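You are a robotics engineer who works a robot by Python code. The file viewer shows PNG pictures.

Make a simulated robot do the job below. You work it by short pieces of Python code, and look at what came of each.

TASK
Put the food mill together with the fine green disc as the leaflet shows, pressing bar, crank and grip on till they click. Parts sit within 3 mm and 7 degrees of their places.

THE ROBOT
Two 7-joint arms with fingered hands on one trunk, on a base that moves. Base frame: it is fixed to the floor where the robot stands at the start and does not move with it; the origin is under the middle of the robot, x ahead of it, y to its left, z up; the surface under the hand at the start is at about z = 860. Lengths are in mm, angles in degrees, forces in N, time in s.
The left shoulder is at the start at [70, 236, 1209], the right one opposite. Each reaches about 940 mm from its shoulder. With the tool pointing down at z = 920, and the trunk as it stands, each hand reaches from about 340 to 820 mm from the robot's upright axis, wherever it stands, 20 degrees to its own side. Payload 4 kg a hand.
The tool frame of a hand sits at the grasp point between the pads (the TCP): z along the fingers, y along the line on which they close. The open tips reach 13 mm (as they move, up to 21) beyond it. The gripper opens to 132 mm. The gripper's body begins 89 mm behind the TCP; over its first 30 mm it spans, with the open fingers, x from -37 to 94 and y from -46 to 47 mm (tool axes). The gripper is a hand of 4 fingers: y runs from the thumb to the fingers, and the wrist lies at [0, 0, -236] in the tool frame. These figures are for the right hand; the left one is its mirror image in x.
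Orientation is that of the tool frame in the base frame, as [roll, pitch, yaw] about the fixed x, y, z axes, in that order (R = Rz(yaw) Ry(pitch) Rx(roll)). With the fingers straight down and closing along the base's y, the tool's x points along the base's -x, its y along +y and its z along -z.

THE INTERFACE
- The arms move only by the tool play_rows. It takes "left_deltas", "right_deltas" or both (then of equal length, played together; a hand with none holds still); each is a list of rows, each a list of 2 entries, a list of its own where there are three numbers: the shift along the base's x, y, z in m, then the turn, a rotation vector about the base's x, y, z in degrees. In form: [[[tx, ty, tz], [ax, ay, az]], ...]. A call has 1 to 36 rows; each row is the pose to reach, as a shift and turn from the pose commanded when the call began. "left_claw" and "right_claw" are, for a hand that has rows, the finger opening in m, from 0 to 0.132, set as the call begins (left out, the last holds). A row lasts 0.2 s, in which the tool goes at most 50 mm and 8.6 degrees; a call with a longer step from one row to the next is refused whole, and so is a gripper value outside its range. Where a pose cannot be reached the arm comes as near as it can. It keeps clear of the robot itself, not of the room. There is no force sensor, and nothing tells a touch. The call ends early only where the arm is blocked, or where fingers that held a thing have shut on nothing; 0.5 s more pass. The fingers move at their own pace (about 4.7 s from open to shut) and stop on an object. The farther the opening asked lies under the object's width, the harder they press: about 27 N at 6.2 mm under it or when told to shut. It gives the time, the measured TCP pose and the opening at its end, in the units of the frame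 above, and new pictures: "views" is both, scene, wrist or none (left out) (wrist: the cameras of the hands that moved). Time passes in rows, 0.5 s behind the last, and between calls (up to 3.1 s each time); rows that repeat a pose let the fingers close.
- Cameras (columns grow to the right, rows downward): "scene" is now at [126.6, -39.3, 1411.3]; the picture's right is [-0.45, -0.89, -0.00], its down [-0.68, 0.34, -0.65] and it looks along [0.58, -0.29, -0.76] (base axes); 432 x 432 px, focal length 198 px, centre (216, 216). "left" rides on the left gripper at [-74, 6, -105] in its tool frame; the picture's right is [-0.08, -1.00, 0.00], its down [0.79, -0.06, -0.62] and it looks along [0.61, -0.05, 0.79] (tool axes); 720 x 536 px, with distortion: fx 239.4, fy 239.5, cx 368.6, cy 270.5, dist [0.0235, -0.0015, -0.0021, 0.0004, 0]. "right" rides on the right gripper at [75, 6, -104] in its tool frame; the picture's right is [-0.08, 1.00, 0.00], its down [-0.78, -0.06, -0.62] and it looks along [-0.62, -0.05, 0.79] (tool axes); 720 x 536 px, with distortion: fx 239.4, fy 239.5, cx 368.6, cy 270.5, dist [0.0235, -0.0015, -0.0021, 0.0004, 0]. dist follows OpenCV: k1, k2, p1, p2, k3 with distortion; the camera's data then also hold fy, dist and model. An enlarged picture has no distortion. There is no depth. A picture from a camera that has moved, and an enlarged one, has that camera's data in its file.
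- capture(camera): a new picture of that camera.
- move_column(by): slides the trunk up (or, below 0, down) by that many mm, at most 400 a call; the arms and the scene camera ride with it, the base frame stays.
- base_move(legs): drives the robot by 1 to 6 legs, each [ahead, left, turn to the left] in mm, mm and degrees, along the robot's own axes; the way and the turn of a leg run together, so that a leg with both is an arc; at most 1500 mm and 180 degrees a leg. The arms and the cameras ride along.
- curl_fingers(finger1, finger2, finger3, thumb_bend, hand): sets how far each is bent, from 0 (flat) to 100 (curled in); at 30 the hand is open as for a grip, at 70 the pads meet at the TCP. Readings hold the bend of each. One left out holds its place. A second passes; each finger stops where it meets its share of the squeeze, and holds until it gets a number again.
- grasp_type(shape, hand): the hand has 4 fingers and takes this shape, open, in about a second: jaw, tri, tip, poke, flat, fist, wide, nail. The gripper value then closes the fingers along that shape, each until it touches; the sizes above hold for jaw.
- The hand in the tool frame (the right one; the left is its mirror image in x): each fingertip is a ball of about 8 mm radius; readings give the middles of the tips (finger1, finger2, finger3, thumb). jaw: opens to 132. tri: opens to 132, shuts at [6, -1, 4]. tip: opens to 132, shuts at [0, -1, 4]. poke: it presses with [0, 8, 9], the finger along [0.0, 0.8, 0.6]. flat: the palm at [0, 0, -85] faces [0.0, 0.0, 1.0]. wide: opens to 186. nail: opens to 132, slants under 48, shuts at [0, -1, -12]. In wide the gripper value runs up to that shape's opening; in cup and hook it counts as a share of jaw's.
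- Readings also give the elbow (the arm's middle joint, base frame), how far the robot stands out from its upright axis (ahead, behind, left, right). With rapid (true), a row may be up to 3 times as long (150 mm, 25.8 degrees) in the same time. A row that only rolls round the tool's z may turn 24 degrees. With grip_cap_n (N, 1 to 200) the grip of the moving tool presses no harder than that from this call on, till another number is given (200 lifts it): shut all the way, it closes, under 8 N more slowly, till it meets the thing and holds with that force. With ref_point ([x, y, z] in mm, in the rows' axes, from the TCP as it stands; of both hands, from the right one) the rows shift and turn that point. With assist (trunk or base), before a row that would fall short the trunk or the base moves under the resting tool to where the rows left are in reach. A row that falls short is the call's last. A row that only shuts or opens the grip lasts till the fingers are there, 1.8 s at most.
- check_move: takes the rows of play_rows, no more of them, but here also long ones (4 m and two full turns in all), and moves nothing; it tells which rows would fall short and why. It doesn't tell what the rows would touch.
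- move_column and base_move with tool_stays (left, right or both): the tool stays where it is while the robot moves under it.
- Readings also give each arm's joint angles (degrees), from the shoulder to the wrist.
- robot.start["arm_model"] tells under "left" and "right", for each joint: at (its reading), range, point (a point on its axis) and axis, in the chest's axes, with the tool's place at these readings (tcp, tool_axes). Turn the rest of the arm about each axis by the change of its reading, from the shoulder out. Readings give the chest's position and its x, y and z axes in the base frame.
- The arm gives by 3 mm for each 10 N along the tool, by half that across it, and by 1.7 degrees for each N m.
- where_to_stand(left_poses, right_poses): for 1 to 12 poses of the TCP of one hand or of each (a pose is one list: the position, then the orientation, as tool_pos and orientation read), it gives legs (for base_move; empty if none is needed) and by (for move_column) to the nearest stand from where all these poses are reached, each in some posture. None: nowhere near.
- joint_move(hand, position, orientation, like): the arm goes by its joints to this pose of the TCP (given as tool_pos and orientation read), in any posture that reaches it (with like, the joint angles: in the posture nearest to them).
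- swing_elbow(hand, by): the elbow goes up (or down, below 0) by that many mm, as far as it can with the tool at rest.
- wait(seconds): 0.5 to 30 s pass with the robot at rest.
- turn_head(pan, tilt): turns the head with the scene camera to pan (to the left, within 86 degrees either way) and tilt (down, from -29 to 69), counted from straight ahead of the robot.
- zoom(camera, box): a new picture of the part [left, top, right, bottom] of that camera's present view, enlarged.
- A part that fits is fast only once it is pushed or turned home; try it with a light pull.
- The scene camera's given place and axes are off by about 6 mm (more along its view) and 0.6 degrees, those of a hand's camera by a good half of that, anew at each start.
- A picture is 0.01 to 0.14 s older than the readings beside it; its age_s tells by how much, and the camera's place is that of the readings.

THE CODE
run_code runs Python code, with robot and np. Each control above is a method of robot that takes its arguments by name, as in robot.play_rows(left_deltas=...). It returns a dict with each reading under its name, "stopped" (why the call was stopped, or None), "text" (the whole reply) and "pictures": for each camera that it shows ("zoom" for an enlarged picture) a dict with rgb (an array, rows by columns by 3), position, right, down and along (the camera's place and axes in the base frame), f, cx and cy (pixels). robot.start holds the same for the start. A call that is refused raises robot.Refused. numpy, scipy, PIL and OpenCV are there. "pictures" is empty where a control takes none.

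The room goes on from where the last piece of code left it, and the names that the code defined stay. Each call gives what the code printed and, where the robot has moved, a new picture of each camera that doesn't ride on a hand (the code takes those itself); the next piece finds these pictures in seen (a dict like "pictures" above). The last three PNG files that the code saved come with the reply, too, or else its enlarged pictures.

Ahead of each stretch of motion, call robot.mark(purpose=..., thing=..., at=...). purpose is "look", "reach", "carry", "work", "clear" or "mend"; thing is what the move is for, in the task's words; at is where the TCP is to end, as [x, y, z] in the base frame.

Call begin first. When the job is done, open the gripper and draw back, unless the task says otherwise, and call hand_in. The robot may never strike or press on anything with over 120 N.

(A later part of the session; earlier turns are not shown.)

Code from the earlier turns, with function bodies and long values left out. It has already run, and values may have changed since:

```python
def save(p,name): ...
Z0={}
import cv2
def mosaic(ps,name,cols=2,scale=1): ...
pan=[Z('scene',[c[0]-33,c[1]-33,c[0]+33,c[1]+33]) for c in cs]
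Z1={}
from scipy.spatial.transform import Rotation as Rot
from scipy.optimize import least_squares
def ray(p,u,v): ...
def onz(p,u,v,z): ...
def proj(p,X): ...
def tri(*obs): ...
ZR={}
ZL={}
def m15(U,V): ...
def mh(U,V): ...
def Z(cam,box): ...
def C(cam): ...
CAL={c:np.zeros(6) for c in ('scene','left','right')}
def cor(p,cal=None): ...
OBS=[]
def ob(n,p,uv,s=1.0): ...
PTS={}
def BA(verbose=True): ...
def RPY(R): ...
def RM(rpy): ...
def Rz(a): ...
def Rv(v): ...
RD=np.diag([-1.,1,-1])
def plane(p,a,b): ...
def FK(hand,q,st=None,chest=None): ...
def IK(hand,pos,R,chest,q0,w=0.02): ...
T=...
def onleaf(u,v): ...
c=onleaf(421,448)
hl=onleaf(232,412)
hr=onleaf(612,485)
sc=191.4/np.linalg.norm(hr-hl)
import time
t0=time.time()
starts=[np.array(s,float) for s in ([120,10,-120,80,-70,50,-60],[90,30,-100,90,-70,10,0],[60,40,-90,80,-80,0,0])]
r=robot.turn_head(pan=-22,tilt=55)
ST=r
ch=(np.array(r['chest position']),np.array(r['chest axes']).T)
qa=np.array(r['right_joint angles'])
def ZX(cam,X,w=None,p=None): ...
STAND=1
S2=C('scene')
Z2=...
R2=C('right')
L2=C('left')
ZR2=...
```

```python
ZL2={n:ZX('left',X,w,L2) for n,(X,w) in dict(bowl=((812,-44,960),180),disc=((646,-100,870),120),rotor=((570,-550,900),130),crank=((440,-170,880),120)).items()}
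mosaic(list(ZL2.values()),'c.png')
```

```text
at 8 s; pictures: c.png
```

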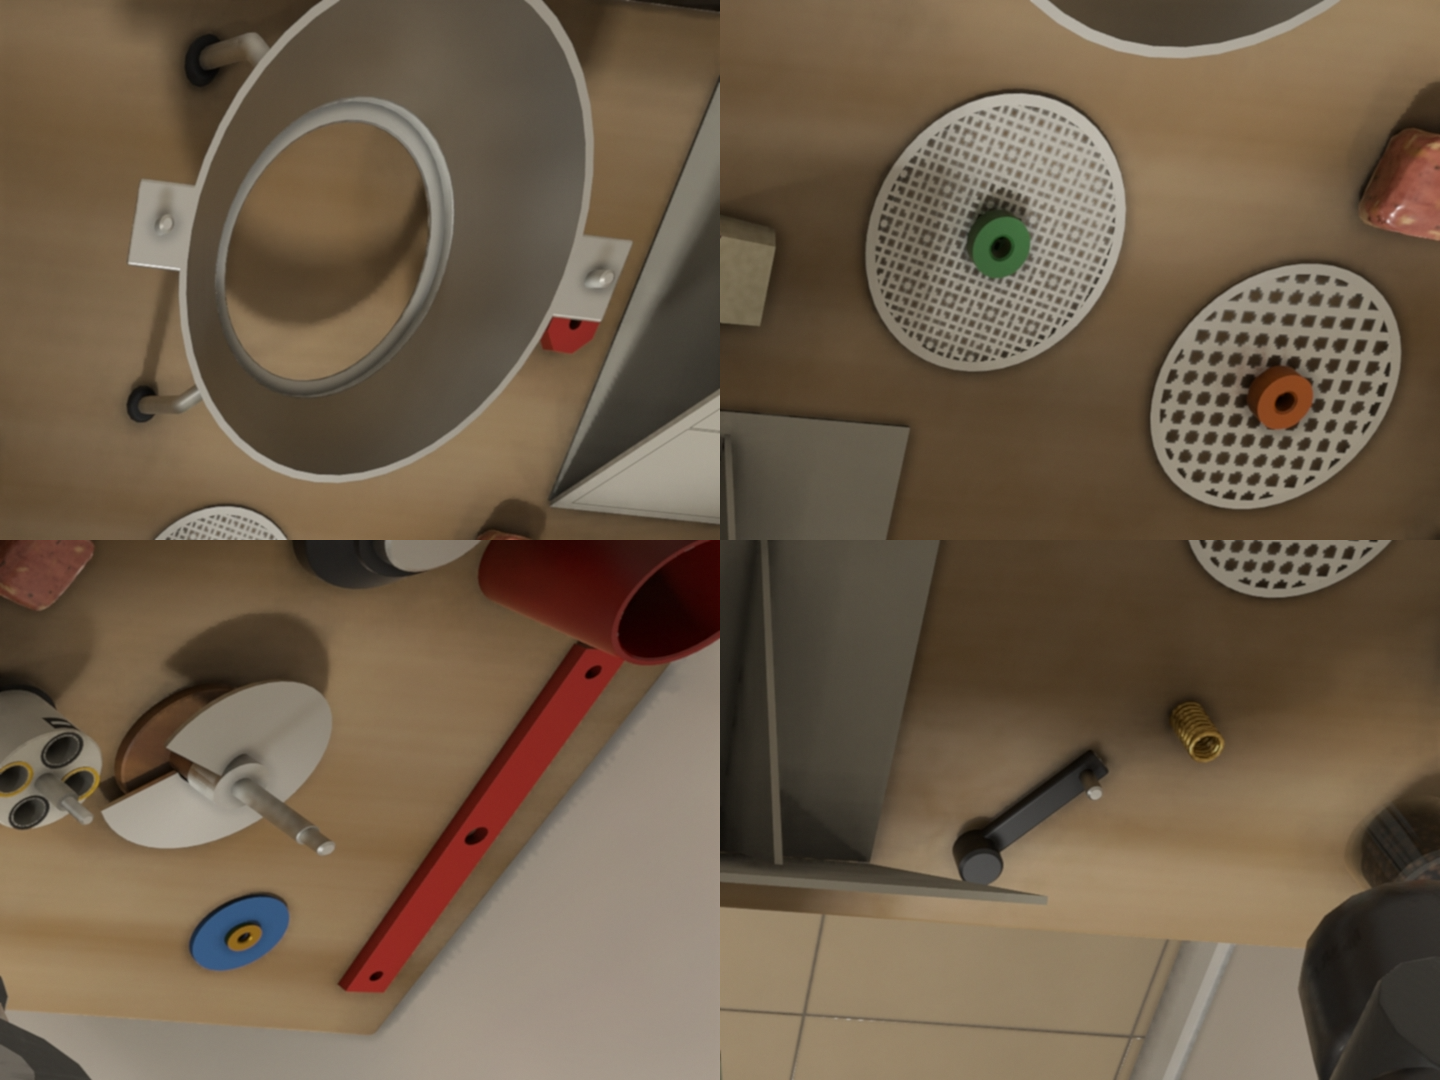

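```python
SOFF={0:np.zeros(6),1:np.zeros(6)}
def cor(p,cal=None,soff=None):
    c=(cal or CAL)[p['cam']];s=(soff or SOFF).get(p.get('stand',0),np.zeros(6))
    R=np.array([p['right'],p['down'],p['along']],float).T
    R2=R@Rv(c[3:]);pos=np.array(p['position'])+R@c[:3]
    Rs=Rv(s[3:]);R2=Rs@R2;pos=Rs@pos+s[:3]
    q={k:v for k,v in p.items() if k!='rgb'}
    q.update(position=pos,right=R2[:,0],down=R2[:,1],along=R2[:,2]);return q
def C(cam):
    p=robot.capture(camera=cam)['pictures'][cam];p['cam']=cam;p['stand']=STAND;return p
def Z(cam,box):
    p=robot.zoom(camera=cam,box=[int(round(b)) for b in box])['pictures']['zoom'];p['cam']=cam;p['stand']=STAND;return p
for p in (S2,R2,L2): p['stand']=1
REF=1
def BA(verbose=True,only=None):
    names=sorted({o[0] for o in OBS});names=[n for n in names if sum(o[0]==n for o in OBS)>1]
    cams=list(CAL);sts=[s for s in SOFF if s!=REF];N=18+6*len(sts)
    X0=[tri(*[(cor(o[1]),o[2],o[3]) for o in OBS if o[0]==n])[0] for n in names]
    x0=np.r_[np.concatenate([CAL[c] for c in cams]),np.concatenate([SOFF[s] for s in sts]),np.concatenate(X0)]
    sg=dict(scene=np.array([4,4,7,.4,.4,.4]),left=np.array([2,2,3,.22,.22,.22]),right=np.array([2,2,3,.22,.22,.22]))
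    O=[o for o in OBS if o[0] in names]
    def res(x,raw=False):
        cal={c:x[6*i:6*i+6] for i,c in enumerate(cams)};X=dict(zip(names,x[N:].reshape(-1,3)))
        so={s:x[18+6*i:24+6*i] for i,s in enumerate(sts)};so[REF]=np.zeros(6)
        r=[];cache={}
        for n,p,u,v,s in O:
            if id(p) not in cache: cache[id(p)]=cor(p,cal,so)
            o,d=ray(cache[id(p)],u,v);w=X[n]-o;e=w-d*(w@d)
            r.append(e if raw else e/(s*np.hypot(.3,np.linalg.norm(w)*.0007)))
        if raw: return r
        return np.r_[np.concatenate(r),np.concatenate([cal[c]/sg[c] for c in cams]),np.concatenate([so[s]/np.array([3,3,.3,.03,.03,.3]) for s in sts])]
    s=least_squares(res,x0)
    cov=np.linalg.inv(s.jac.T@s.jac);sd=np.sqrt(np.diag(cov))
    for i,c in enumerate(cams):
        CAL[c]=s.x[6*i:6*i+6]
        if verbose: print(c,np.round(CAL[c],2).tolist(),np.round(sd[6*i:6*i+6],2).tolist())
    SOFF[REF]=np.zeros(6)
    for i,c in enumerate(sts):
        SOFF[c]=s.x[18+6*i:24+6*i];print('stand',c,SOFF[c].round(2).tolist())
    rr=res(s.x,True)
    for i,n in enumerate(names):
        PTS[n]=s.x[N+3*i:N+3+3*i]
        if verbose and (only is None or n in only): print(n,PTS[n],'sd',sd[N+3*i:N+3+3*i],'res',np.array([np.linalg.norm(e) for e,o in zip(rr,O) if o[0]==n]))
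for n,k,U,V in [('pinL','bowl',51,296),('pinR','bowl',552,146),('green','disc',889,333),('orange','disc',1237,322),('leafTR','disc',999,320),('spr','crank',384,772),('cpin','crank',312,930),('chub','crank',264,1159),('rtop','rotor',896,927),('bar0','rotor',1283,1124),('bar1','rotor',1129,974),('bar2','rotor',993,842),('nut','rotor',961,768),('blue','rotor',1106,1157),('rhi','rotor',725,1001),('rlo','rotor',788,1109)]: ob(n,Z2[k],m15(U,V))
for n,k,U,V in [('bar1','bar',335,170),('bar2','bar',412,395),('nut','bar',414,489),('rtop','rotor',1072,268),('rhi','rotor',1239,327),('rlo','rotor',1198,140),('green','disc',373,817),('orange','disc',39,696)]: ob(n,ZR2[k],mh(U,V))
for n,k,U,V in [('pinL','bowl',167,222),('pinR','bowl',606,277),('green','disc',1001,247),('orange','disc',1285,401),('rtop','rotor',326,848),('bar0','rotor',376,976),('bar1','rotor',476,836),('bar2','rotor',593,672),('blue','rotor',245,937),('rhi','rotor',168,748),('rlo','rotor',103,812),('spr','crank',1206,744),('cpin','crank',1095,793),('chub','crank',982,866)]: ob(n,ZL2[k],mh(U,V))
ob('green',ZL['disc'],(364.5,161.5));ob('pinR',Z0['bowl'],m15(527,162));ob('pinR',Z1['bowl'],m15(584,279))
ob('rhi',ZR['rotor'],mh(1265,323));ob('rlo',ZR['rotor'],mh(1193,108));ob('rhi',ZL['rotor'],mh(322,715));ob('rlo',ZL['rotor'],mh(213,848))
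BA()
def rad(p,uvs,z,c):
    return np.array([np.linalg.norm(onz(cor(p),u,v,z)[:2]-c[:2]) for u,v in uvs])
g=PTS['green']
print('hub r',rad(ZL['disc'],[(325,165),(404,155),(370,105),(358,217)],g[2],g))
print('disc r',rad(ZL['disc'],[(179,180),(540,120),(340,393)],864,g))
print('disc r',rad(ZR2['disc'],[(217,325),(501,200),(410,112),(305,414)],864,g))
```

```text
scene [3.92, -0.74, 8.83, 0.36, -0.15, 0.3] [1.07, 1.63, 1.39, 0.1, 0.1, 0.08]
left [1.39, 0.9, -2.57, -0.09, 0.21, -0.12] [1.13, 1.51, 1.63, 0.09, 0.08, 0.12]
right [3.82, 3.97, 1.93, 0.0, 0.0, 0.22] [1.36, 1.37, 1.6, 0.11, 0.11, 0.08]
stand 0 [1.23, 0.11, -0.13, -0.02, 0.02, -0.01]
bar0 [ 467.9 -671.6  870.1] sd [1.5 1.8 2.2] res [1.2 0.3 0.9 0.3 0.4]
bar1 [ 561.9 -653.6  870.3] sd [1.6 1.8 2.3] res [0.7 0.2 0.4 0.1 0.2]
bar2 [ 656.1 -636.3  870. ] sd [1.7 1.8 2.3] res [0.6 0.2 0.3 0.1 0.2]
blue [ 474.2 -574.4  870. ] sd [1.4 1.5 2.1] res [0.8 0.2 0.2 0.5 0.5]
chub [ 395.  -131.3  883.4] sd [0.8 0.7 2. ] res [0.3 0.8 0.4 0.3 0.5 0.6]
cpin [ 453.2 -169.3  889.6] sd [0.9 0.8 2. ] res [0.4 0.4 0.2 0.2 0.3 0.2]
green [646.9 -59.5 879.3] sd [1.1 1.  2.3] res [0.8 0.4 0.4 0. ]
leafTR [ 521.7  -58.7 1125.3] sd [0.9 0.8 1.9] res [0.4 0.1 0.2 0.3]
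nut [ 702.6 -642.2  878.6] sd [1.8 1.9 2.3] res [0.8 0.3 0.4 0.1]
orange [ 614.9 -208.3  879.5] sd [1.2 1.1 2.2] res [0.8 0.4 0.4]
pinL [802.8  53.7 998.5] sd [1.4 1.2 2.1] res [0.7 0.8 1.3 0.7 0.7]
pinR [ 828.3 -136.2  998.2] sd [1.5 1.3 2.1] res [0.4 0.7 0.5 0.4]
rhi [ 582.  -411.9  910.5] sd [1.3 1.3 2. ] res [1.7 0.  1.4 0.3 0.3]
rlo [ 532.4 -428.8  881.4] sd [1.2 1.3 2.1] res [0.7 0.6 0.8 0.1 0.5]
rtop [ 571.9 -462.8  976.5] sd [1.3 1.3 2. ] res [0.4 0.3 0.1 0.8 0.3 0.4]
spr [ 493.1 -208.6  896.5] sd [0.9 0.9 2. ] res [0.2 0.6 0.3 0.3 0.2 1. ]
hub r [11.6 11.6 11.8 12.2]
disc r [54.5 54.8 54.7]
disc r [53.5 55.8 53.8 55.7]
at 8 s; pictures: none, as the robot has not moved
```

```python
from scipy.spatial.transform import Slerp
from scipy.ndimage import gaussian_filter1d
CMD={hd:(np.array(ST[hd+'_tool_pos']),RM(ST[hd+'_orientation'])) for hd in ('left','right')}
def Y(a): return Rz(a)@RD
def path(hand,wps,step=42,astep=7.5,blend=12,ease=True):
    P=[CMD[hand][0]];Rs=[CMD[hand][1]]
    for w in wps:
        P.append(np.array(w[0],float));Rs.append(Rs[-1] if w[1] is None else w[1])
    P=np.array(P);Q=Rot.from_matrix(np.array(Rs))
    L=[max(np.linalg.norm(P[i+1]-P[i])/step,np.degrees((Q[i+1]*Q[i].inv()).magnitude())/astep,1e-3) for i in range(len(P)-1)]
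    s=np.r_[0,np.cumsum(L)];S=s[-1]
    n=int(np.ceil(S))
    while True:
        v=np.array([min(1,(i+.7)/2.2,(n-i-.4)/2.6) if ease else 1 for i in range(n)],float)
        if v.sum()>=S: break
        n+=1
    ts=np.cumsum(v)/v.sum()*S;ts[-1]=S
    sl=Slerp(s,Q);out=[]
    for t in ts:
        hw=min(2*blend/step,t,S-t);tt=t+np.linspace(-hw,hw,15)
        out.append((np.array([np.interp(tt,s,P[:,k]).mean() for k in range(3)]),sl(min(t,S)).as_matrix()))
    return out
def rows(hand,poses):
    p0,R0=CMD[hand]
    return [[((p-p0)/1000).tolist(),np.degrees(Rot.from_matrix(R@R0.T).as_rotvec()).tolist()] for p,R in poses]
def rep(hand):
    r=ST;print('t',r['time'],'stopped',r['stopped'],hand,r[hand+'_tool_pos'],r[hand+'_orientation'],'dev',np.array(r[hand+'_tool_pos'])-CMD[hand][0],'gap',r[hand+'_finger_gap'],'tips',r[hand+'_fingertips'],'q',r[hand+'_joint angles'],'elbow',r[hand+'_elbow'],'chest',r['chest position'])
def play(hand,poses,claw=None,**kw):
    global ST
    a={hand+'_deltas':rows(hand,poses)}
    if claw is not None: a[hand+'_claw']=claw/1000
    ST=robot.play_rows(**a,**kw);CMD[hand]=poses[-1];rep(hand)
    if ST['stopped']: print(ST['text']);raise RuntimeError('stopped')
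    return ST
def go(hand,wps,claw=None,step=42,astep=7.5,blend=12,ease=True,**kw):
    return play(hand,path(hand,wps,step,astep,blend,ease),claw,**kw)
def chk(hand,wps,**k):
    print(robot.check_move(**{hand+'_deltas':rows(hand,path(hand,wps,**k))})['text'])
def tool(hand): return np.array(ST[hand+'_tool_pos']),RM(ST[hand+'_orientation'])
chk('left',[((706,222,1165),Y(108))])
chk('right',[((645,-130,1120),Y(33)),((647,-60,900),Y(33))])
qb,e=IK('right',np.array([645,-130,1120.]),Y(33),ch,np.array([100,30,-120,95,-70,10,60.]));print(qb,e)
for t in np.linspace(0,1,7):
    a=FK('right',qa+(qb-qa)*t,chest=ch);print(a[0],a[1][:,2].round(2).tolist(),'elbow',a[2][3])
```

```text
every row is in reach
left fingertips at the last pose, as now bent (base frame): [[626.0, 223.0, 1161.0], [633.0, 202.0, 1161.0], [640.0, 180.0, 1161.0], [776.0, 248.0, 1162.0]]
right hand would fall short: row 14, 15, 16, 17 (row 14: joint 1, 2 at its end (1 is at the shoulder); short by 27.0 mm and 0.0 degrees; another posture of the arm reaches the last pose; with assist the robot looks for a place from which the rows are in reach)
right fingertips at the last pose, as now bent (base frame): [[586.0, -10.0, 895.0], [605.0, 2.0, 895.0], [625.0, 15.0, 895.0], [686.0, -122.0, 896.0]]
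[ 116.9   49.7 -115.6  122.5  -77.    11.9   45.4] 0.006274230819011852
[ 652.9 -412.6 1357.7] [0.0, 0.0, -1.0] elbow [ 356.5 -395.6 1644.4]
[ 597.4 -466.6 1279.1] [0.04, 0.18, -0.98] elbow [ 294.4 -468.8 1572.6]
[ 586.3 -425.2 1180.3] [0.03, 0.37, -0.93] elbow [ 287.1 -509.9 1478.4]
[ 605.8 -321.8 1115.7] [-0.05, 0.48, -0.87] elbow [ 334.7 -516.1 1401.7]
[ 623.5 -209.5 1096.2] [-0.14, 0.46, -0.88] elbow [ 414.5 -491.6 1374. ]
[ 630.2 -137.  1101.2] [-0.14, 0.28, -0.95] elbow [ 491.3 -444.8 1406.7]
[ 645. -130. 1120.] [-0.0, -0.0, -1.0] elbow [ 531.6 -385.4 1488.5]
at 8 s; pictures: scene
```

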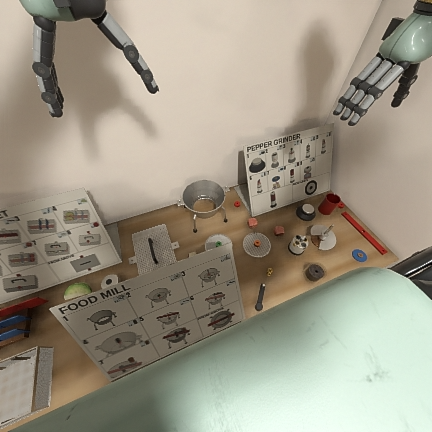

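```python
robot.mark(purpose='clear',thing='room over the bowl',at=[706,222,1165])
go('left',[((706,222,1165),Y(108))])
tp=np.array([668,-155,1125.]);tR=Y(28)
qb,e=IK('right',tp,tR,ch,np.array([100,30,-120,95,-70,10,60.]));print(qb,e)
robot.mark(purpose='reach',thing='fine green disc',at=[647,-60,884])
ST=robot.joint_move(hand='right',position=tp.tolist(),orientation=RPY(tR).tolist(),like=qb.tolist());CMD['right']=(tp,tR);rep('right')
R3=C('right');L3=C('left');mosaic([R3,L3],'a.png')
ZR3={n:ZX('right',X,w,R3) for n,(X,w) in dict(disc=((647,-60,870),160),bowl=((815,-41,960),200),orange=(PTS['orange'],120)).items()}
ZL3={n:ZX('left',X,w,L3) for n,(X,w) in dict(bowl=((815,-41,950),150),disc=((640,-120,870),120)).items()}
mosaic([ZR3['disc'],ZR3['bowl'],ZL3['bowl'],ZL3['disc']],'b.png')
```

```text
t 12.3 stopped None left [703.4, 224.5, 1165.2] [-180.0, 0.0, -72.0] dev [-2.6  2.5  0.2] gap 131.7 tips [[-22.7, 73.4, 5.3], [0.4, 74.2, 4.9], [22.8, 74.1, 5.4], [0.5, -76.4, 3.7]] q [119.7, 18.7, -117.9, 94.1, -70.4, 26.6, -7.0] elbow [492.8, 416.9, 1544.1] chest [175.7, 49.5, 1389.5]
[ 117.6   51.9 -116.6  117.8  -78.4   12.7   43.4] 0.006131220489722885
t 18.3 stopped None right [667.1, -153.8, 1125.0] [179.7, -0.1, -151.9] dev [-0.9  1.2  0. ] gap 131.8 tips [[23.2, 73.4, 5.1], [0.1, 74.0, 4.9], [-22.8, 74.0, 5.6], [-0.3, -75.6, 3.9]] q [120.7, 51.4, -120.2, 119.1, -76.1, 13.6, 44.4] elbow [518.9, -395.0, 1496.1] chest [176.4, 50.2, 1389.0]
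at 18 s; pictures: scene, a.png, b.png
```

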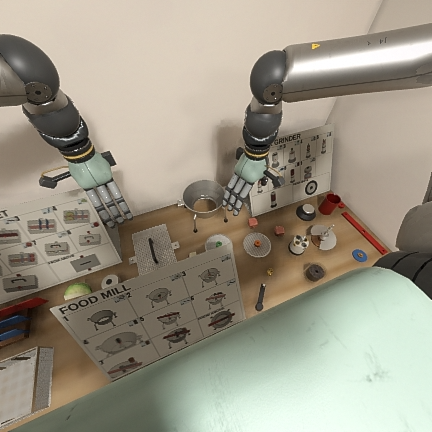

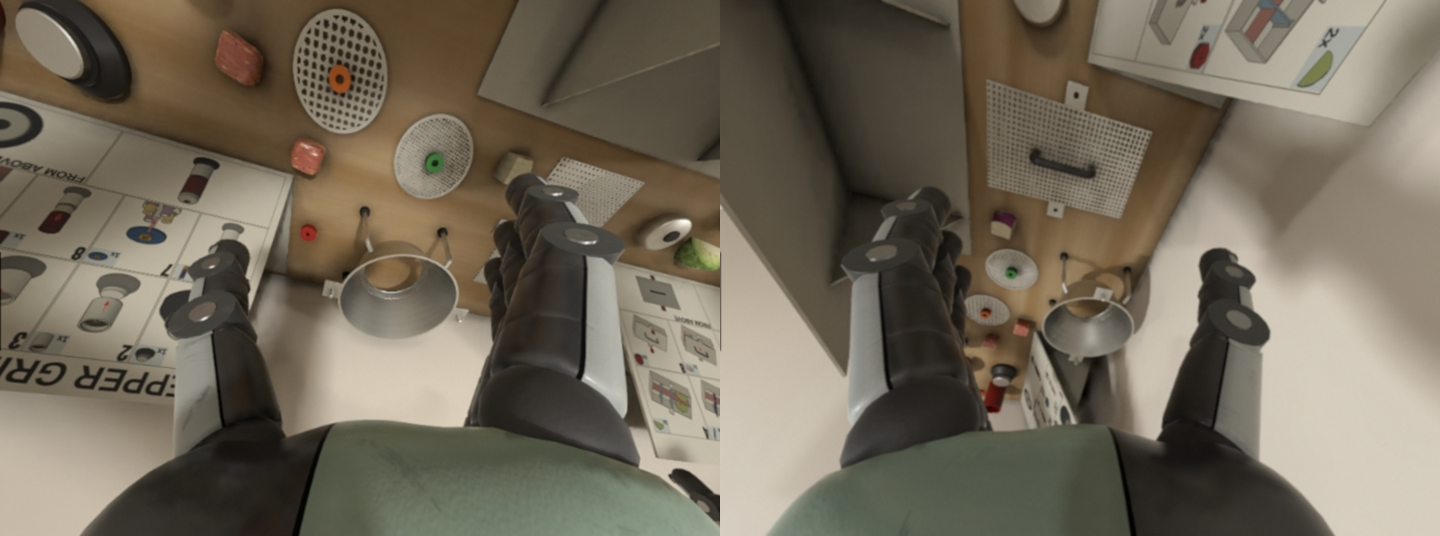

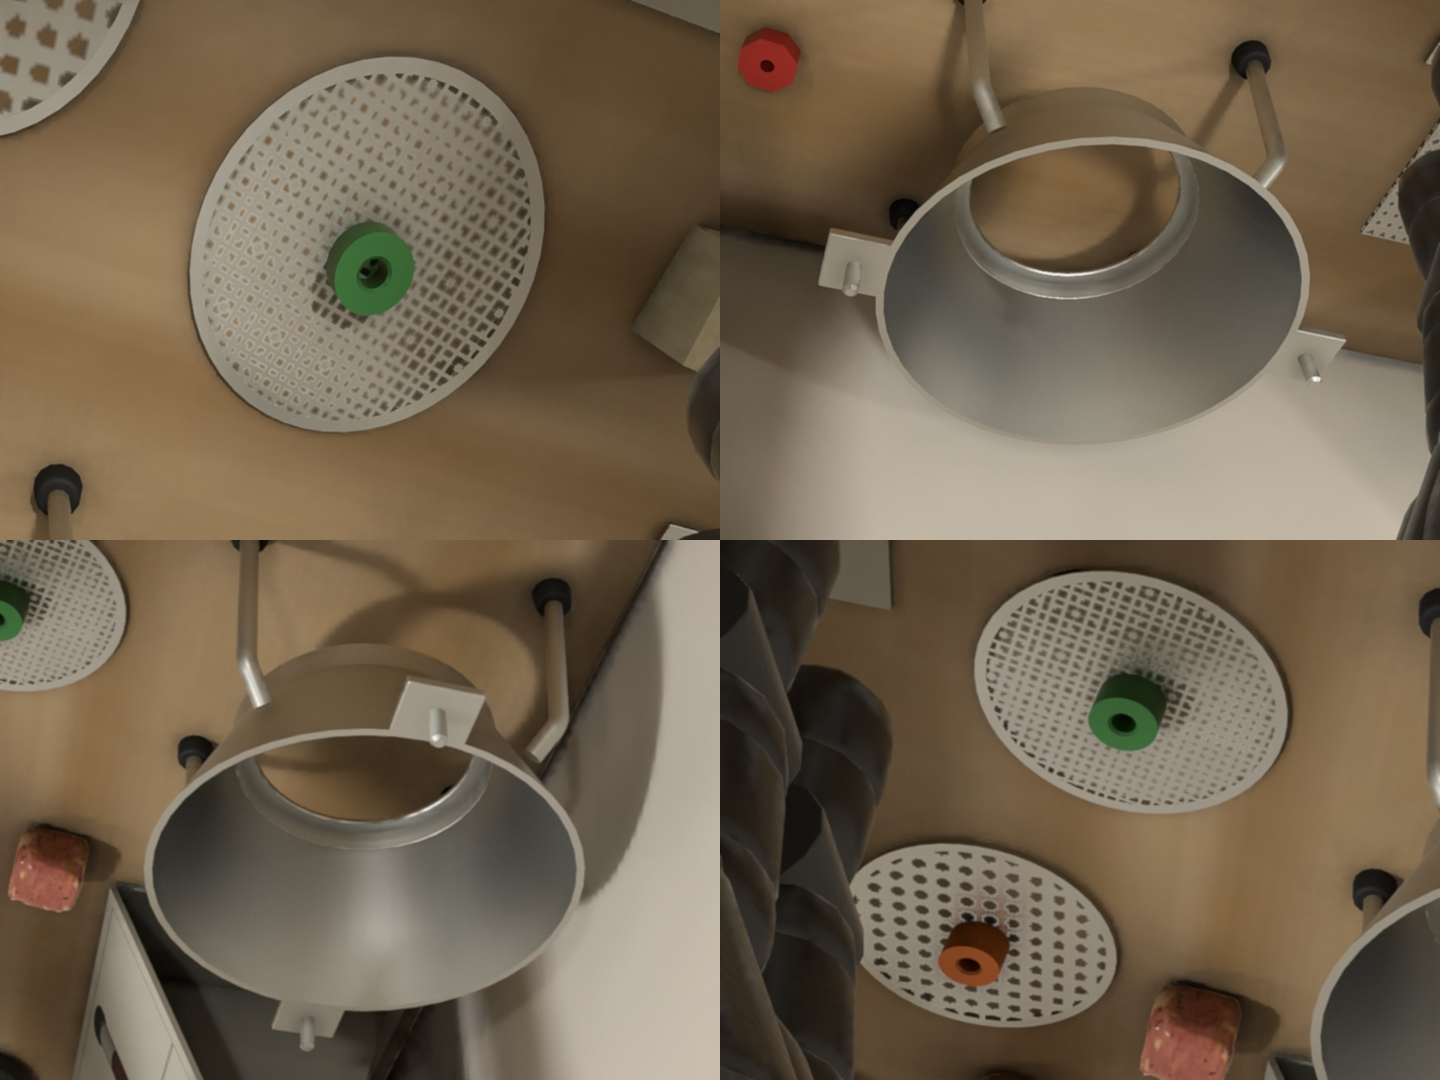

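```python
ob('green',ZR3['disc'],mh(374,273));ob('pinR',ZR3['bowl'],mh(850,290));ob('pinL',ZR3['bowl'],mh(1316,378))
ob('pinL',ZL3['bowl'],mh(438,741));ob('pinR',ZL3['bowl'],mh(306,1046));ob('green',ZL3['disc'],mh(1124,722));ob('orange',ZL3['disc'],mh(969,964))
BA(only=['green','pinL','pinR','orange','rtop','spr'])
def fitcirc(views,x0):
    def f(x):
        r=[]
        for p,uvs in views:
            q=cor(p)
            for u,v in uvs: r.append(np.linalg.norm(onz(q,u,v,x[2])[:2]-x[:2])-x[3])
        return np.array(r)
    s=least_squares(f,x0);return s.x,np.abs(s.fun).max()
M=lambda L:[mh(*a) for a in L];M15=lambda L:[m15(*a) for a in L]
print('hole top',fitcirc([(ZR3['bowl'],M([(970,195),(1000,252),(1070,274),(1140,253),(1181,185)])),(ZL3['bowl'],M([(262,783),(305,812),(360,822),(420,810),(466,774)])),(ZL2['bowl'],M([(352,119),(428,215),(400,310),(280,155)])),(Z2['bowl'],M15([(325,273),(230,306),(410,300),(446,360)]))],[815,-41,920,50]))
print('cone bottom',fitcirc([(ZR3['bowl'],M([(954,210),(990,271),(1068,298),(1150,274),(1199,200)])),(ZL3['bowl'],M([(238,780),(290,835),(360,849),(430,836),(490,780)])),(ZL2['bowl'],M([(360,97),(454,205),(300,396),(215,280)])),(Z2['bowl'],M15([(320,241),(210,287),(420,272),(464,345),(177,365)]))],[815,-41,920,50]))
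print('rim',fitcirc([(ZR3['bowl'],M([(877,305),(1095,137),(1309,275),(1090,444)])),(ZL3['bowl'],M([(144,870),(360,729),(585,870),(365,1011)])),(ZL2['bowl'],M([(180,285),(335,482),(594,150)])),(Z2['bowl'],M15([(75,260),(310,431),(546,235),(310,75)]))],[815,-41,980,80]))
print('disc',fitcirc([(ZR3['disc'],M([(191,280),(400,58),(544,205),(335,432)])),(ZL3['disc'],M([(975,668),(1095,573),(1288,715),(1165,813)])),(ZL['disc'],[(179,180),(540,120),(340,393)])],[646,-60,865,55]))
print('tabs',tri((cor(ZR3['bowl']),*mh(1345,340)),(cor(ZL3['bowl']),*mh(408,682)),(cor(ZL2['bowl']),*mh(129,263))),tri((cor(ZR3['bowl']),*mh(818,285)),(cor(ZL3['bowl']),*mh(334,1036)),(cor(ZL2['bowl']),*mh(632,241))))
print('leafbase',tri((cor(ZL3['disc']),*mh(892,608)),(cor(ZL2['disc']),*mh(909,428)),(cor(ZR2['disc']),*mh(481,558))))
```

```text
scene [3.96, -1.49, 7.68, 0.41, -0.1, 0.34] [0.89, 1.54, 1.3, 0.09, 0.08, 0.05]
left [1.62, -0.15, -3.67, -0.08, 0.28, -0.06] [0.65, 1.19, 1.3, 0.07, 0.06, 0.06]
right [-0.04, 5.26, 1.89, 0.0, 0.08, 0.28] [0.72, 1.13, 1.3, 0.09, 0.08, 0.06]
stand 0 [0.63, 0.15, -0.22, -0.01, 0.02, 0.02]
green [648.3 -60.5 878. ] sd [0.4 0.5 1.8] res [0.9 0.4 0.1 0.3 0.1 0.3]
orange [ 616.1 -210.1  878.4] sd [0.5 0.7 1.7] res [0.6 0.3 0.5 0.4]
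pinL [804.2  53.2 999. ] sd [0.6 0.6 1.7] res [0.6 1.  0.7 0.9 0.9 0.9 0.4]
pinR [ 829.5 -137.1  999.5] sd [0.6 0.8 1.7] res [0.8 1.2 0.4 0.4 0.1 0.6]
rtop [ 573.1 -465.7  975.8] sd [0.7 0.7 1.7] res [0.7 0.5 0.4 0.8 0.2 0.2]
spr [ 494.  -210.1  895.7] sd [0.5 0.6 1.7] res [0.3 0.5 0.2 0.5 0.2 1.1]
hole top (array([816. , -41.7, 911.8,  49.3]), np.float64(3.0118080196007213))
cone bottom (array([816.7, -42.5, 921.8,  56. ]), np.float64(1.9072711439058168))
rim (array([816.9, -42.3, 986.8,  85.9]), np.float64(1.1400825810541164))
disc (array([648.5, -60.3, 865.4,  54.8]), np.float64(0.5289542673635665))
tabs (array([789.8,  62.8, 986. ]), array([0.1, 0.1, 0.1])) (array([ 845.3, -146.4,  986.1]), array([0.3, 0.7, 0.6]))
leafbase (array([564.2, -52.5, 864.9]), array([0.4, 0.6, 0.5]))
at 18 s; pictures: none, as the robot has not moved
```

```python
go('right',[((660,-90,1010),Y(33)),((648.4,-60.4,945),None),((648.4,-60.4,912),None)],claw=38)
R4=C('right');L4=C('left')
ZR4=ZX('right',(648,-60,890),240,R4);ZL4=ZX('left',(648,-60,890),120,L4);ZS4=ZX('scene',(648,-60,950),100)
mosaic([R4,ZR4,ZL4,ZS4],'a.png')
```

```text
t 20.3 stopped None right [647.1, -59.6, 912.1] [180.0, 0.0, -146.9] dev [-1.3  0.8  0.1] gap 41.8 tips [[22.9, 27.0, 5.0], [0.1, 26.6, 5.1], [-22.9, 26.6, 5.2], [0.7, -32.3, 4.1]] q [93.9, 32.0, -126.0, 107.7, -56.5, -6.8, 47.7] elbow [601.1, -288.6, 1387.5] chest [175.3, 50.1, 1383.4]
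at 20 s; pictures: scene, a.png
```

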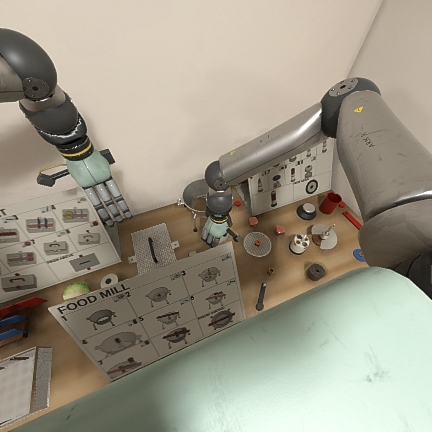

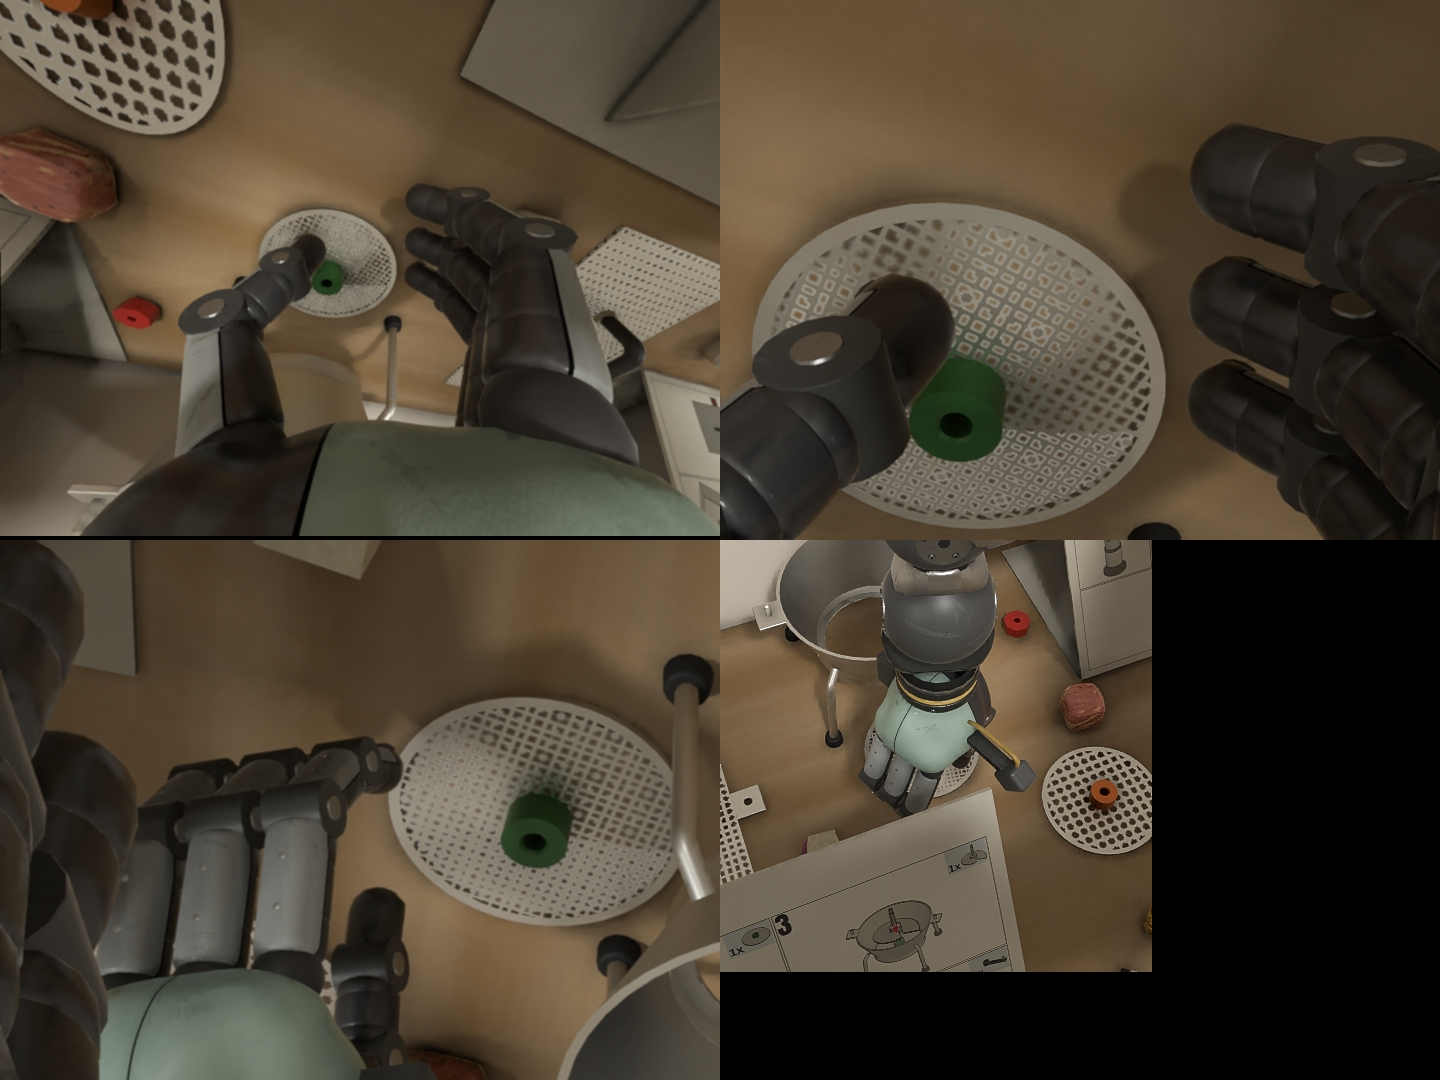

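```python
print(tri((cor(ZR4),*mh(956,424)),(cor(ZL4),*mh(533,842))),onz(cor(ZR4),*mh(956,424),878),onz(cor(ZL4),*mh(533,842),878))
print('orange',onz(cor(ZS4),1105-720,791-540,878.4),'pinL',onz(cor(ZS4),767-720,607-540,999))
print('feet',onz(cor(ZL4),*mh(688,680),868),onz(cor(ZL4),*mh(618,957),868),'before',onz(cor(ZL3['disc']),*mh(1375,892),868),onz(cor(ZR3['bowl']),*mh(1251,60),868))
def draw(p,pts,col=(255,0,0),r=3,im=None):
    im=np.array(p['rgb']).astype(np.uint8).copy() if im is None else im
    for u,v in proj(cor(p),np.array(pts)):
        if abs(u)<5000 and abs(v)<5000: cv2.circle(im,(int(round(u)),int(round(v))),r,col,-1 if r<=1 else 1)
    return im
def ring(c,r,n=72,R=np.eye(3)):
    t=np.linspace(0,2*np.pi,n,endpoint=False);return np.array(c)+np.c_[r*np.cos(t),r*np.sin(t),0*t]@R.T
def ball(p,c,r=8):
    d=np.array(c)-cor(p)['position'];d/=np.linalg.norm(d);a=np.cross(d,[0,0,1.]);a/=np.linalg.norm(a);return ring(c,r,36,np.c_[a,np.cross(d,a),d])
t,R=tool('right');tips=np.array(ST['right_fingertips'])@R.T+t
mosaic([draw(p,np.vstack([ball(p,c) for c in tips]),r=1) for p in (ZR4,ZL4)],'a.png')
print(robot.capture(camera='right')['text'])
```

```text
(array([708.9, -63.1, 877.5]), array([0.3, 0.3])) [708.8 -63.3 878. ] [708.6 -62.3 878. ]
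orange [ 615.9 -211.   878.4] pinL [802.5  52.6 999. ]
feet [738.9  20.1 868. ] [ 757.  -117.7  868. ] before [ 757.7 -118.2  868. ] [738.5  16.5 868. ]
taken
at 20 s; pictures: a.png
```

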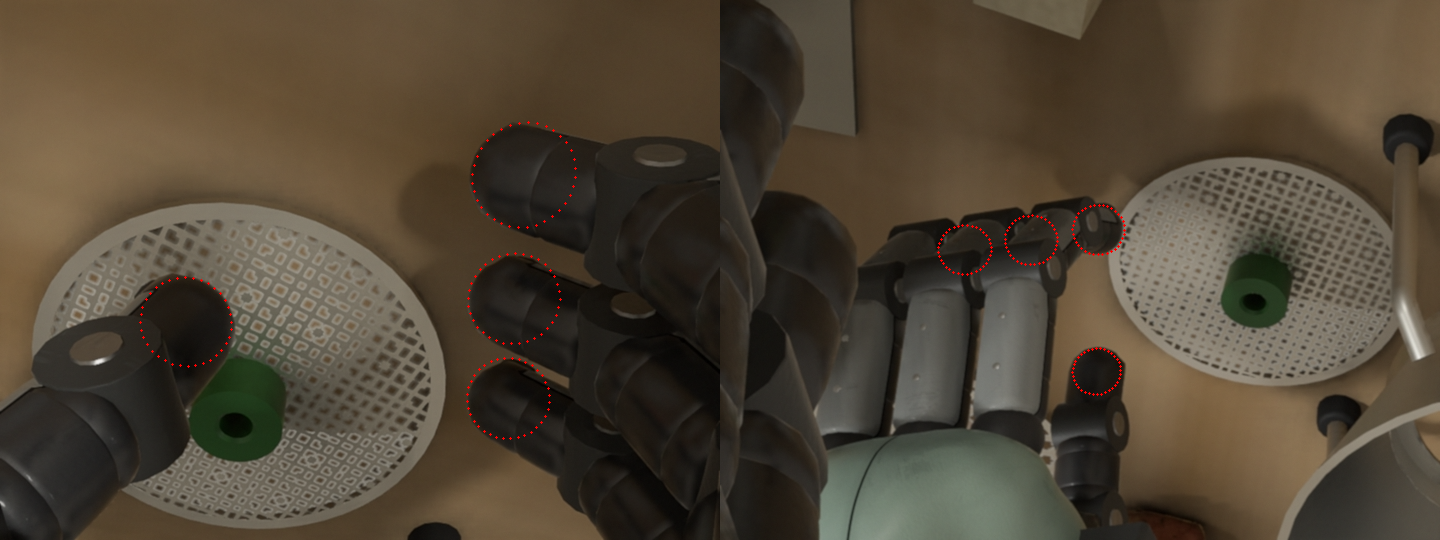

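```python
def YT(yaw,back=0,side=0): return Rz(yaw)@Rv([side,0,0])@Rv([0,-back,0])@RD
Rd=YT(22,18);print(Rd[:,2])
G=np.array([708.9,-63.0,878.])
ctr=np.array([0.3,-1.5,4.5])
tg=np.array([G[0],G[1],874.8])-Rd@ctr+np.array([1.2,-.8,0]);print(tg)
robot.mark(purpose='reach',thing='fine green disc',at=tg.tolist())
ST=robot.curl_fingers(finger1=88,hand='right');rep('right');print(ST['right_bend'])
go('right',[(tg+[-14,-5,20],Rd),(tg+[-2,-1,10],Rd)],step=20,astep=5,blend=4)
R4=C('right');L4=C('left')
ZR4=ZX('right',G,240,R4);ZL4=ZX('left',G+[0,0,50],160,L4);ZS4=ZX('scene',G+[0,0,100],100)
mosaic([R4,ZR4,ZL4,ZS4],'a.png')
```

```text
[ 0.3  0.1 -1. ]
[708.5 -62.8 879.2]
t 21.6 stopped None right [647.1, -59.5, 912.4] [180.0, 0.0, -146.9] dev [-1.3  0.9  0.4] gap 19.0 tips [[22.7, -15.5, -16.7], [0.1, 26.6, 5.1], [-22.9, 26.6, 5.2], [-0.4, -29.0, 4.1]] q [94.0, 32.0, -126.0, 107.7, -56.5, -6.8, 47.7] elbow [601.1, -288.6, 1387.5] chest [175.3, 50.4, 1383.4]
[85.0, 59.0, 59.0, 58.0]
t 24.5 stopped None right [706.7, -63.6, 888.9] [-179.8, 17.7, -158.0] dev [ 0.2  0.2 -0.3] gap 21.6 tips [[22.9, -17.4, -22.3], [0.1, 26.6, 5.1], [-22.9, 26.6, 5.2], [-0.4, -29.0, 4.1]] q [85.9, 40.5, -122.4, 107.5, -44.4, -26.4, 45.8] elbow [581.5, -335.1, 1345.5] chest [176.1, 50.8, 1384.4]
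at 24 s; pictures: scene, a.png
```

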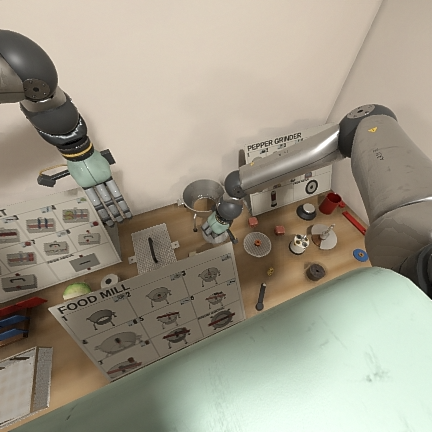

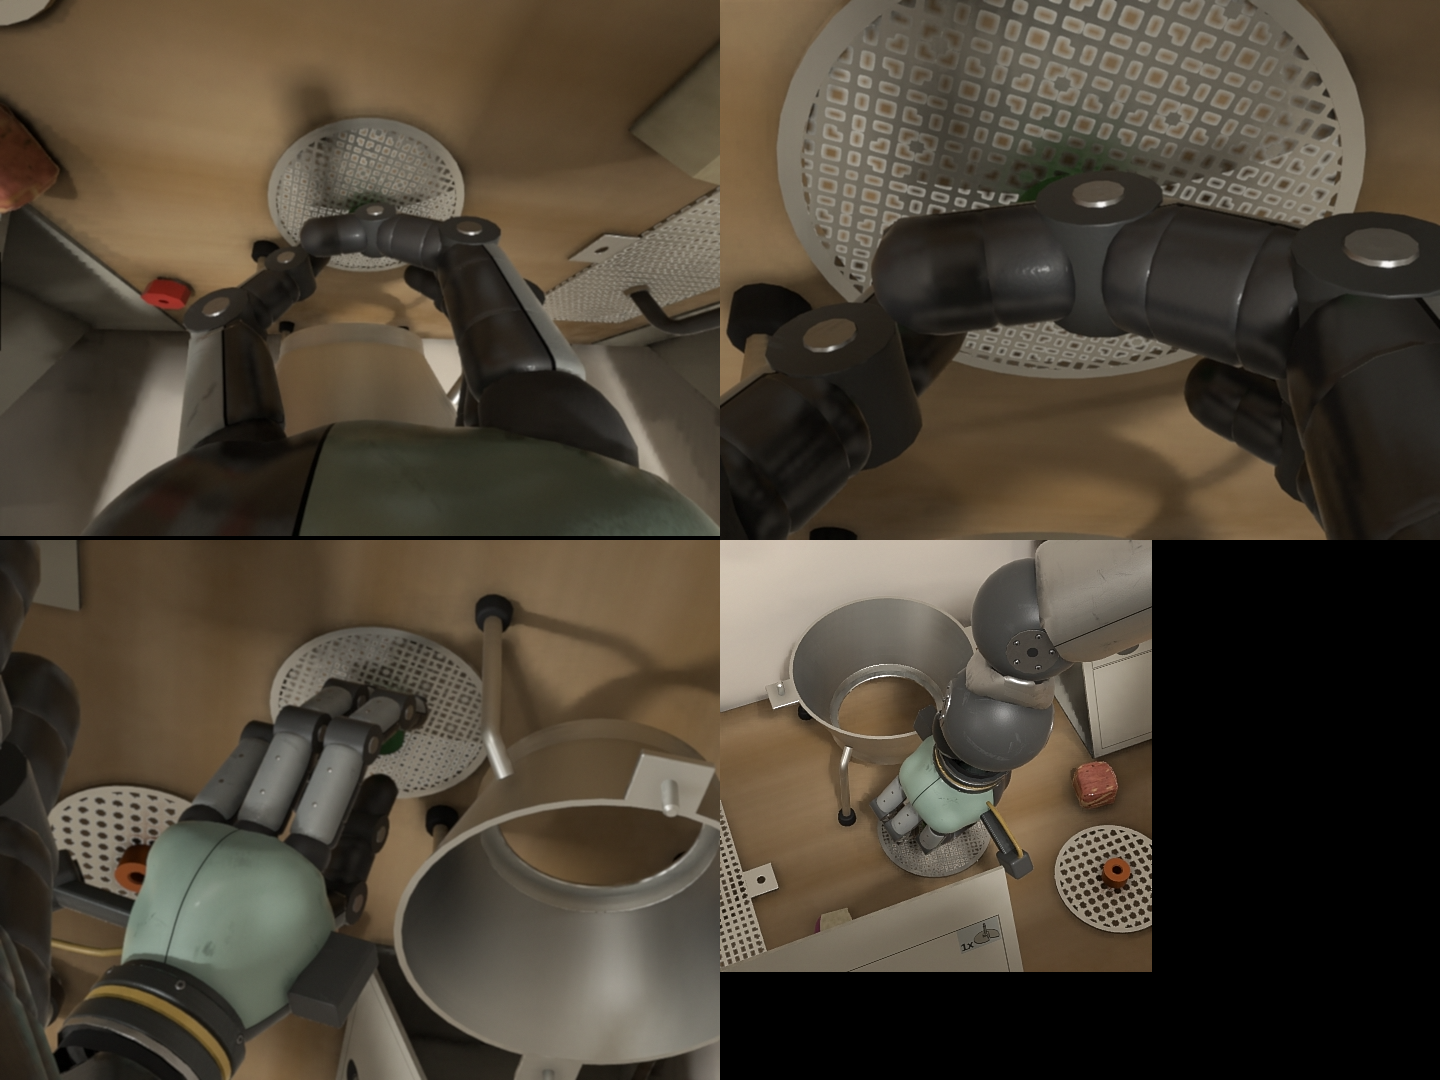

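```python
t,R=tool('right')
def ontool(p,u,v,ax,val,tl=None):
    t,R=tl or tool('right');o,d=ray(cor(p),u,v);o=R.T@(o-t);d=R.T@d;return o+d*(val-o[ax])/d[ax]
for uv in [(337,925),(376,947),(340,1012),(292,990)]:
    q=ontool(ZL4,*mh(*uv),1,10);w=R@q+t;print(q,w,np.linalg.norm(w[:2]-[816.8,-42.1]))
print('disc',fitcirc([(ZR4,M([(777,150),(1365,150),(1080,378),(850,10),(1300,10)])),(ZL4,M([(271,700),(370,627),(410,797),(450,652),(300,650)]))],[709,-63,865,55]))
```

```text
[ -41.4   10.  -105.1] [ 709.8  -51.2 1001.6] 107.41341791288819
[ -60.6   10.  -110. ] [ 725.4  -44.9 1012.1] 91.46946158985212
[ -61.5   10.  -140. ] [ 717.7  -47.9 1041. ] 99.29792857609155
[ -40.3   10.  -137. ] [ 699.8  -55.1 1031.7] 117.76211165885714
disc (array([710.5, -63. , 864.1,  54.7]), np.float64(0.9970371122406689))
at 24 s; pictures: none, as the robot has not moved
```

```python
tg2=tg+[-.6,.6,-.3]
go('right',[(tg2,None)],step=8)
ST=robot.curl_fingers(finger2=70,thumb_bend=70,hand='right');rep('right');print(ST['right_bend'])
R4=C('right');L4=C('left')
ZR4=ZX('right',G+[-10,0,-15],300,R4);ZL4=ZX('left',G,120,L4)
mosaic([ZR4,ZL4],'a.png')
```

```text
t 25.6 stopped None right [708.7, -61.1, 878.4] [-179.8, 17.7, -158.0] dev [ 0.8  1.1 -0.5] gap 21.6 tips [[22.9, -17.4, -22.3], [0.1, 26.6, 5.1], [-22.9, 26.6, 5.2], [-0.4, -29.0, 4.1]] q [84.5, 39.7, -122.5, 105.8, -43.2, -26.6, 44.9] elbow [577.7, -332.9, 1341.8] chest [176.1, 50.8, 1384.3]
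t 26.8 stopped None right [710.3, -62.8, 881.8] [179.5, 18.1, -158.2] dev [ 2.4 -0.6  2.9] gap 21.4 tips [[22.9, -17.4, -22.3], [0.0, 26.4, 9.7], [-22.9, 26.6, 5.2], [0.3, -8.5, 4.8]] q [84.8, 40.4, -122.4, 106.1, -42.7, -26.3, 44.5] elbow [579.9, -336.1, 1344.1] chest [175.2, 50.1, 1383.3]
[88.0, 58.0, 59.0, 70.0]
at 27 s; pictures: scene, a.png
```

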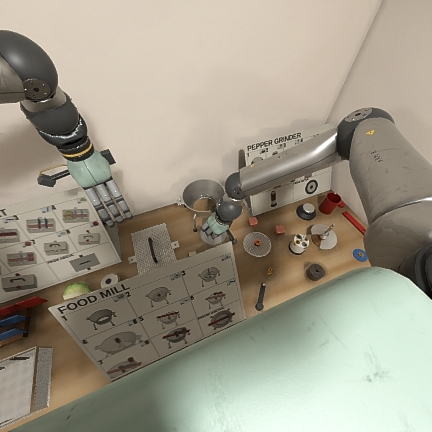

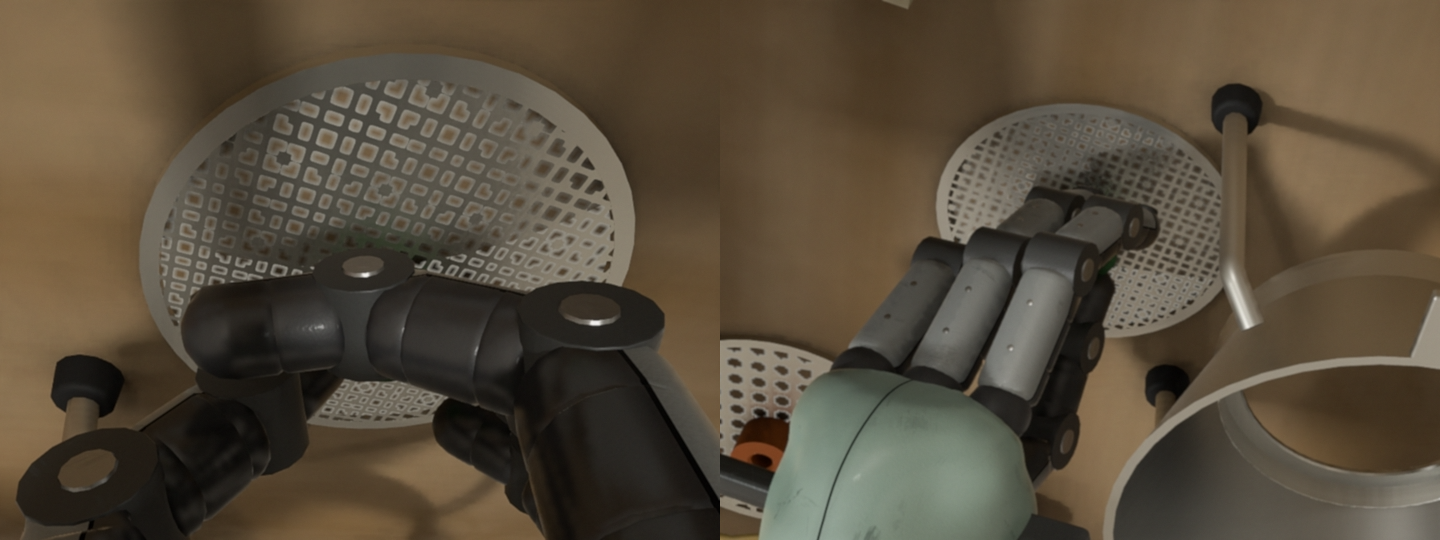

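```python
def fitdisc(views,c0,r):
    def f(x):
        n=Rv([x[3],x[4],0])[:,2];res=[]
        for p,uvs in views:
            q=cor(p)
            for u,v in uvs:
                o,d=ray(q,u,v);X=o+d*((x[:3]-o)@n)/(d@n);res.append(np.linalg.norm(X-x[:3])-r)
        return np.array(res)
    s=least_squares(f,np.r_[c0,0,0]);return s.x,np.abs(s.fun).max()
x,e=fitdisc([(ZR4,M([(139,255),(420,53),(635,215),(370,428),(230,110),(560,92),(170,345)])),(ZL4,M([(936,205),(1065,104),(1125,337),(1200,160),(1210,305),(975,130)]))],[709,-55,868],54.7);print(x,e)
t,R=tool('right');tips=np.array(ST['right_fingertips'])@R.T+t
Rdisc=Rv([x[3],x[4],0]);print((tips-x[:3])@Rdisc)
print(robot.capture(camera='right').keys())
```

```text
[706.4 -54.1 864.3  -0.9  -1.1] 1.4053659594621806
[[-15.6 -36.2  31.2]
 [ -3.1  16.8   8.8]
 [ 16.   24.4  20. ]
 [  8.4 -16.3  12.4]]
dict_keys(['stopped', 'text', 'taken', 'pictures'])
at 27 s; pictures: none, as the robot has not moved
```

```python
robot.mark(purpose='carry',thing='fine green disc',at=[817,-50,935])
go('right',[(tg2+[-4,0,6],None),(tg2+[-25,-5,9],None),(tg2+[-48,-12,16],YT(26,18))],step=14,blend=4)
print(ST['right_bend'])
R4=C('right');L4=C('left');t,R=tool('right')
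ZR4=ZX('right',t+[-5,0,-15],340,R4);ZL4=ZX('left',t,120,L4)
mosaic([ZR4,ZL4],'a.png')
```

```text
t 28.4 stopped None right [659.8, -74.4, 894.6] [179.9, 18.1, -154.1] dev [-0.1 -0.2 -0.3] gap 20.6 tips [[22.9, -17.4, -22.3], [-0.5, 11.3, 8.0], [-22.9, 26.6, 5.2], [-0.2, -10.3, 3.9]] q [87.2, 45.0, -125.6, 116.7, -42.5, -30.9, 43.4] elbow [565.2, -360.1, 1352.8] chest [176.2, 50.9, 1381.7]
[88.0, 66.0, 59.0, 70.0]
at 28 s; pictures: scene, a.png
```

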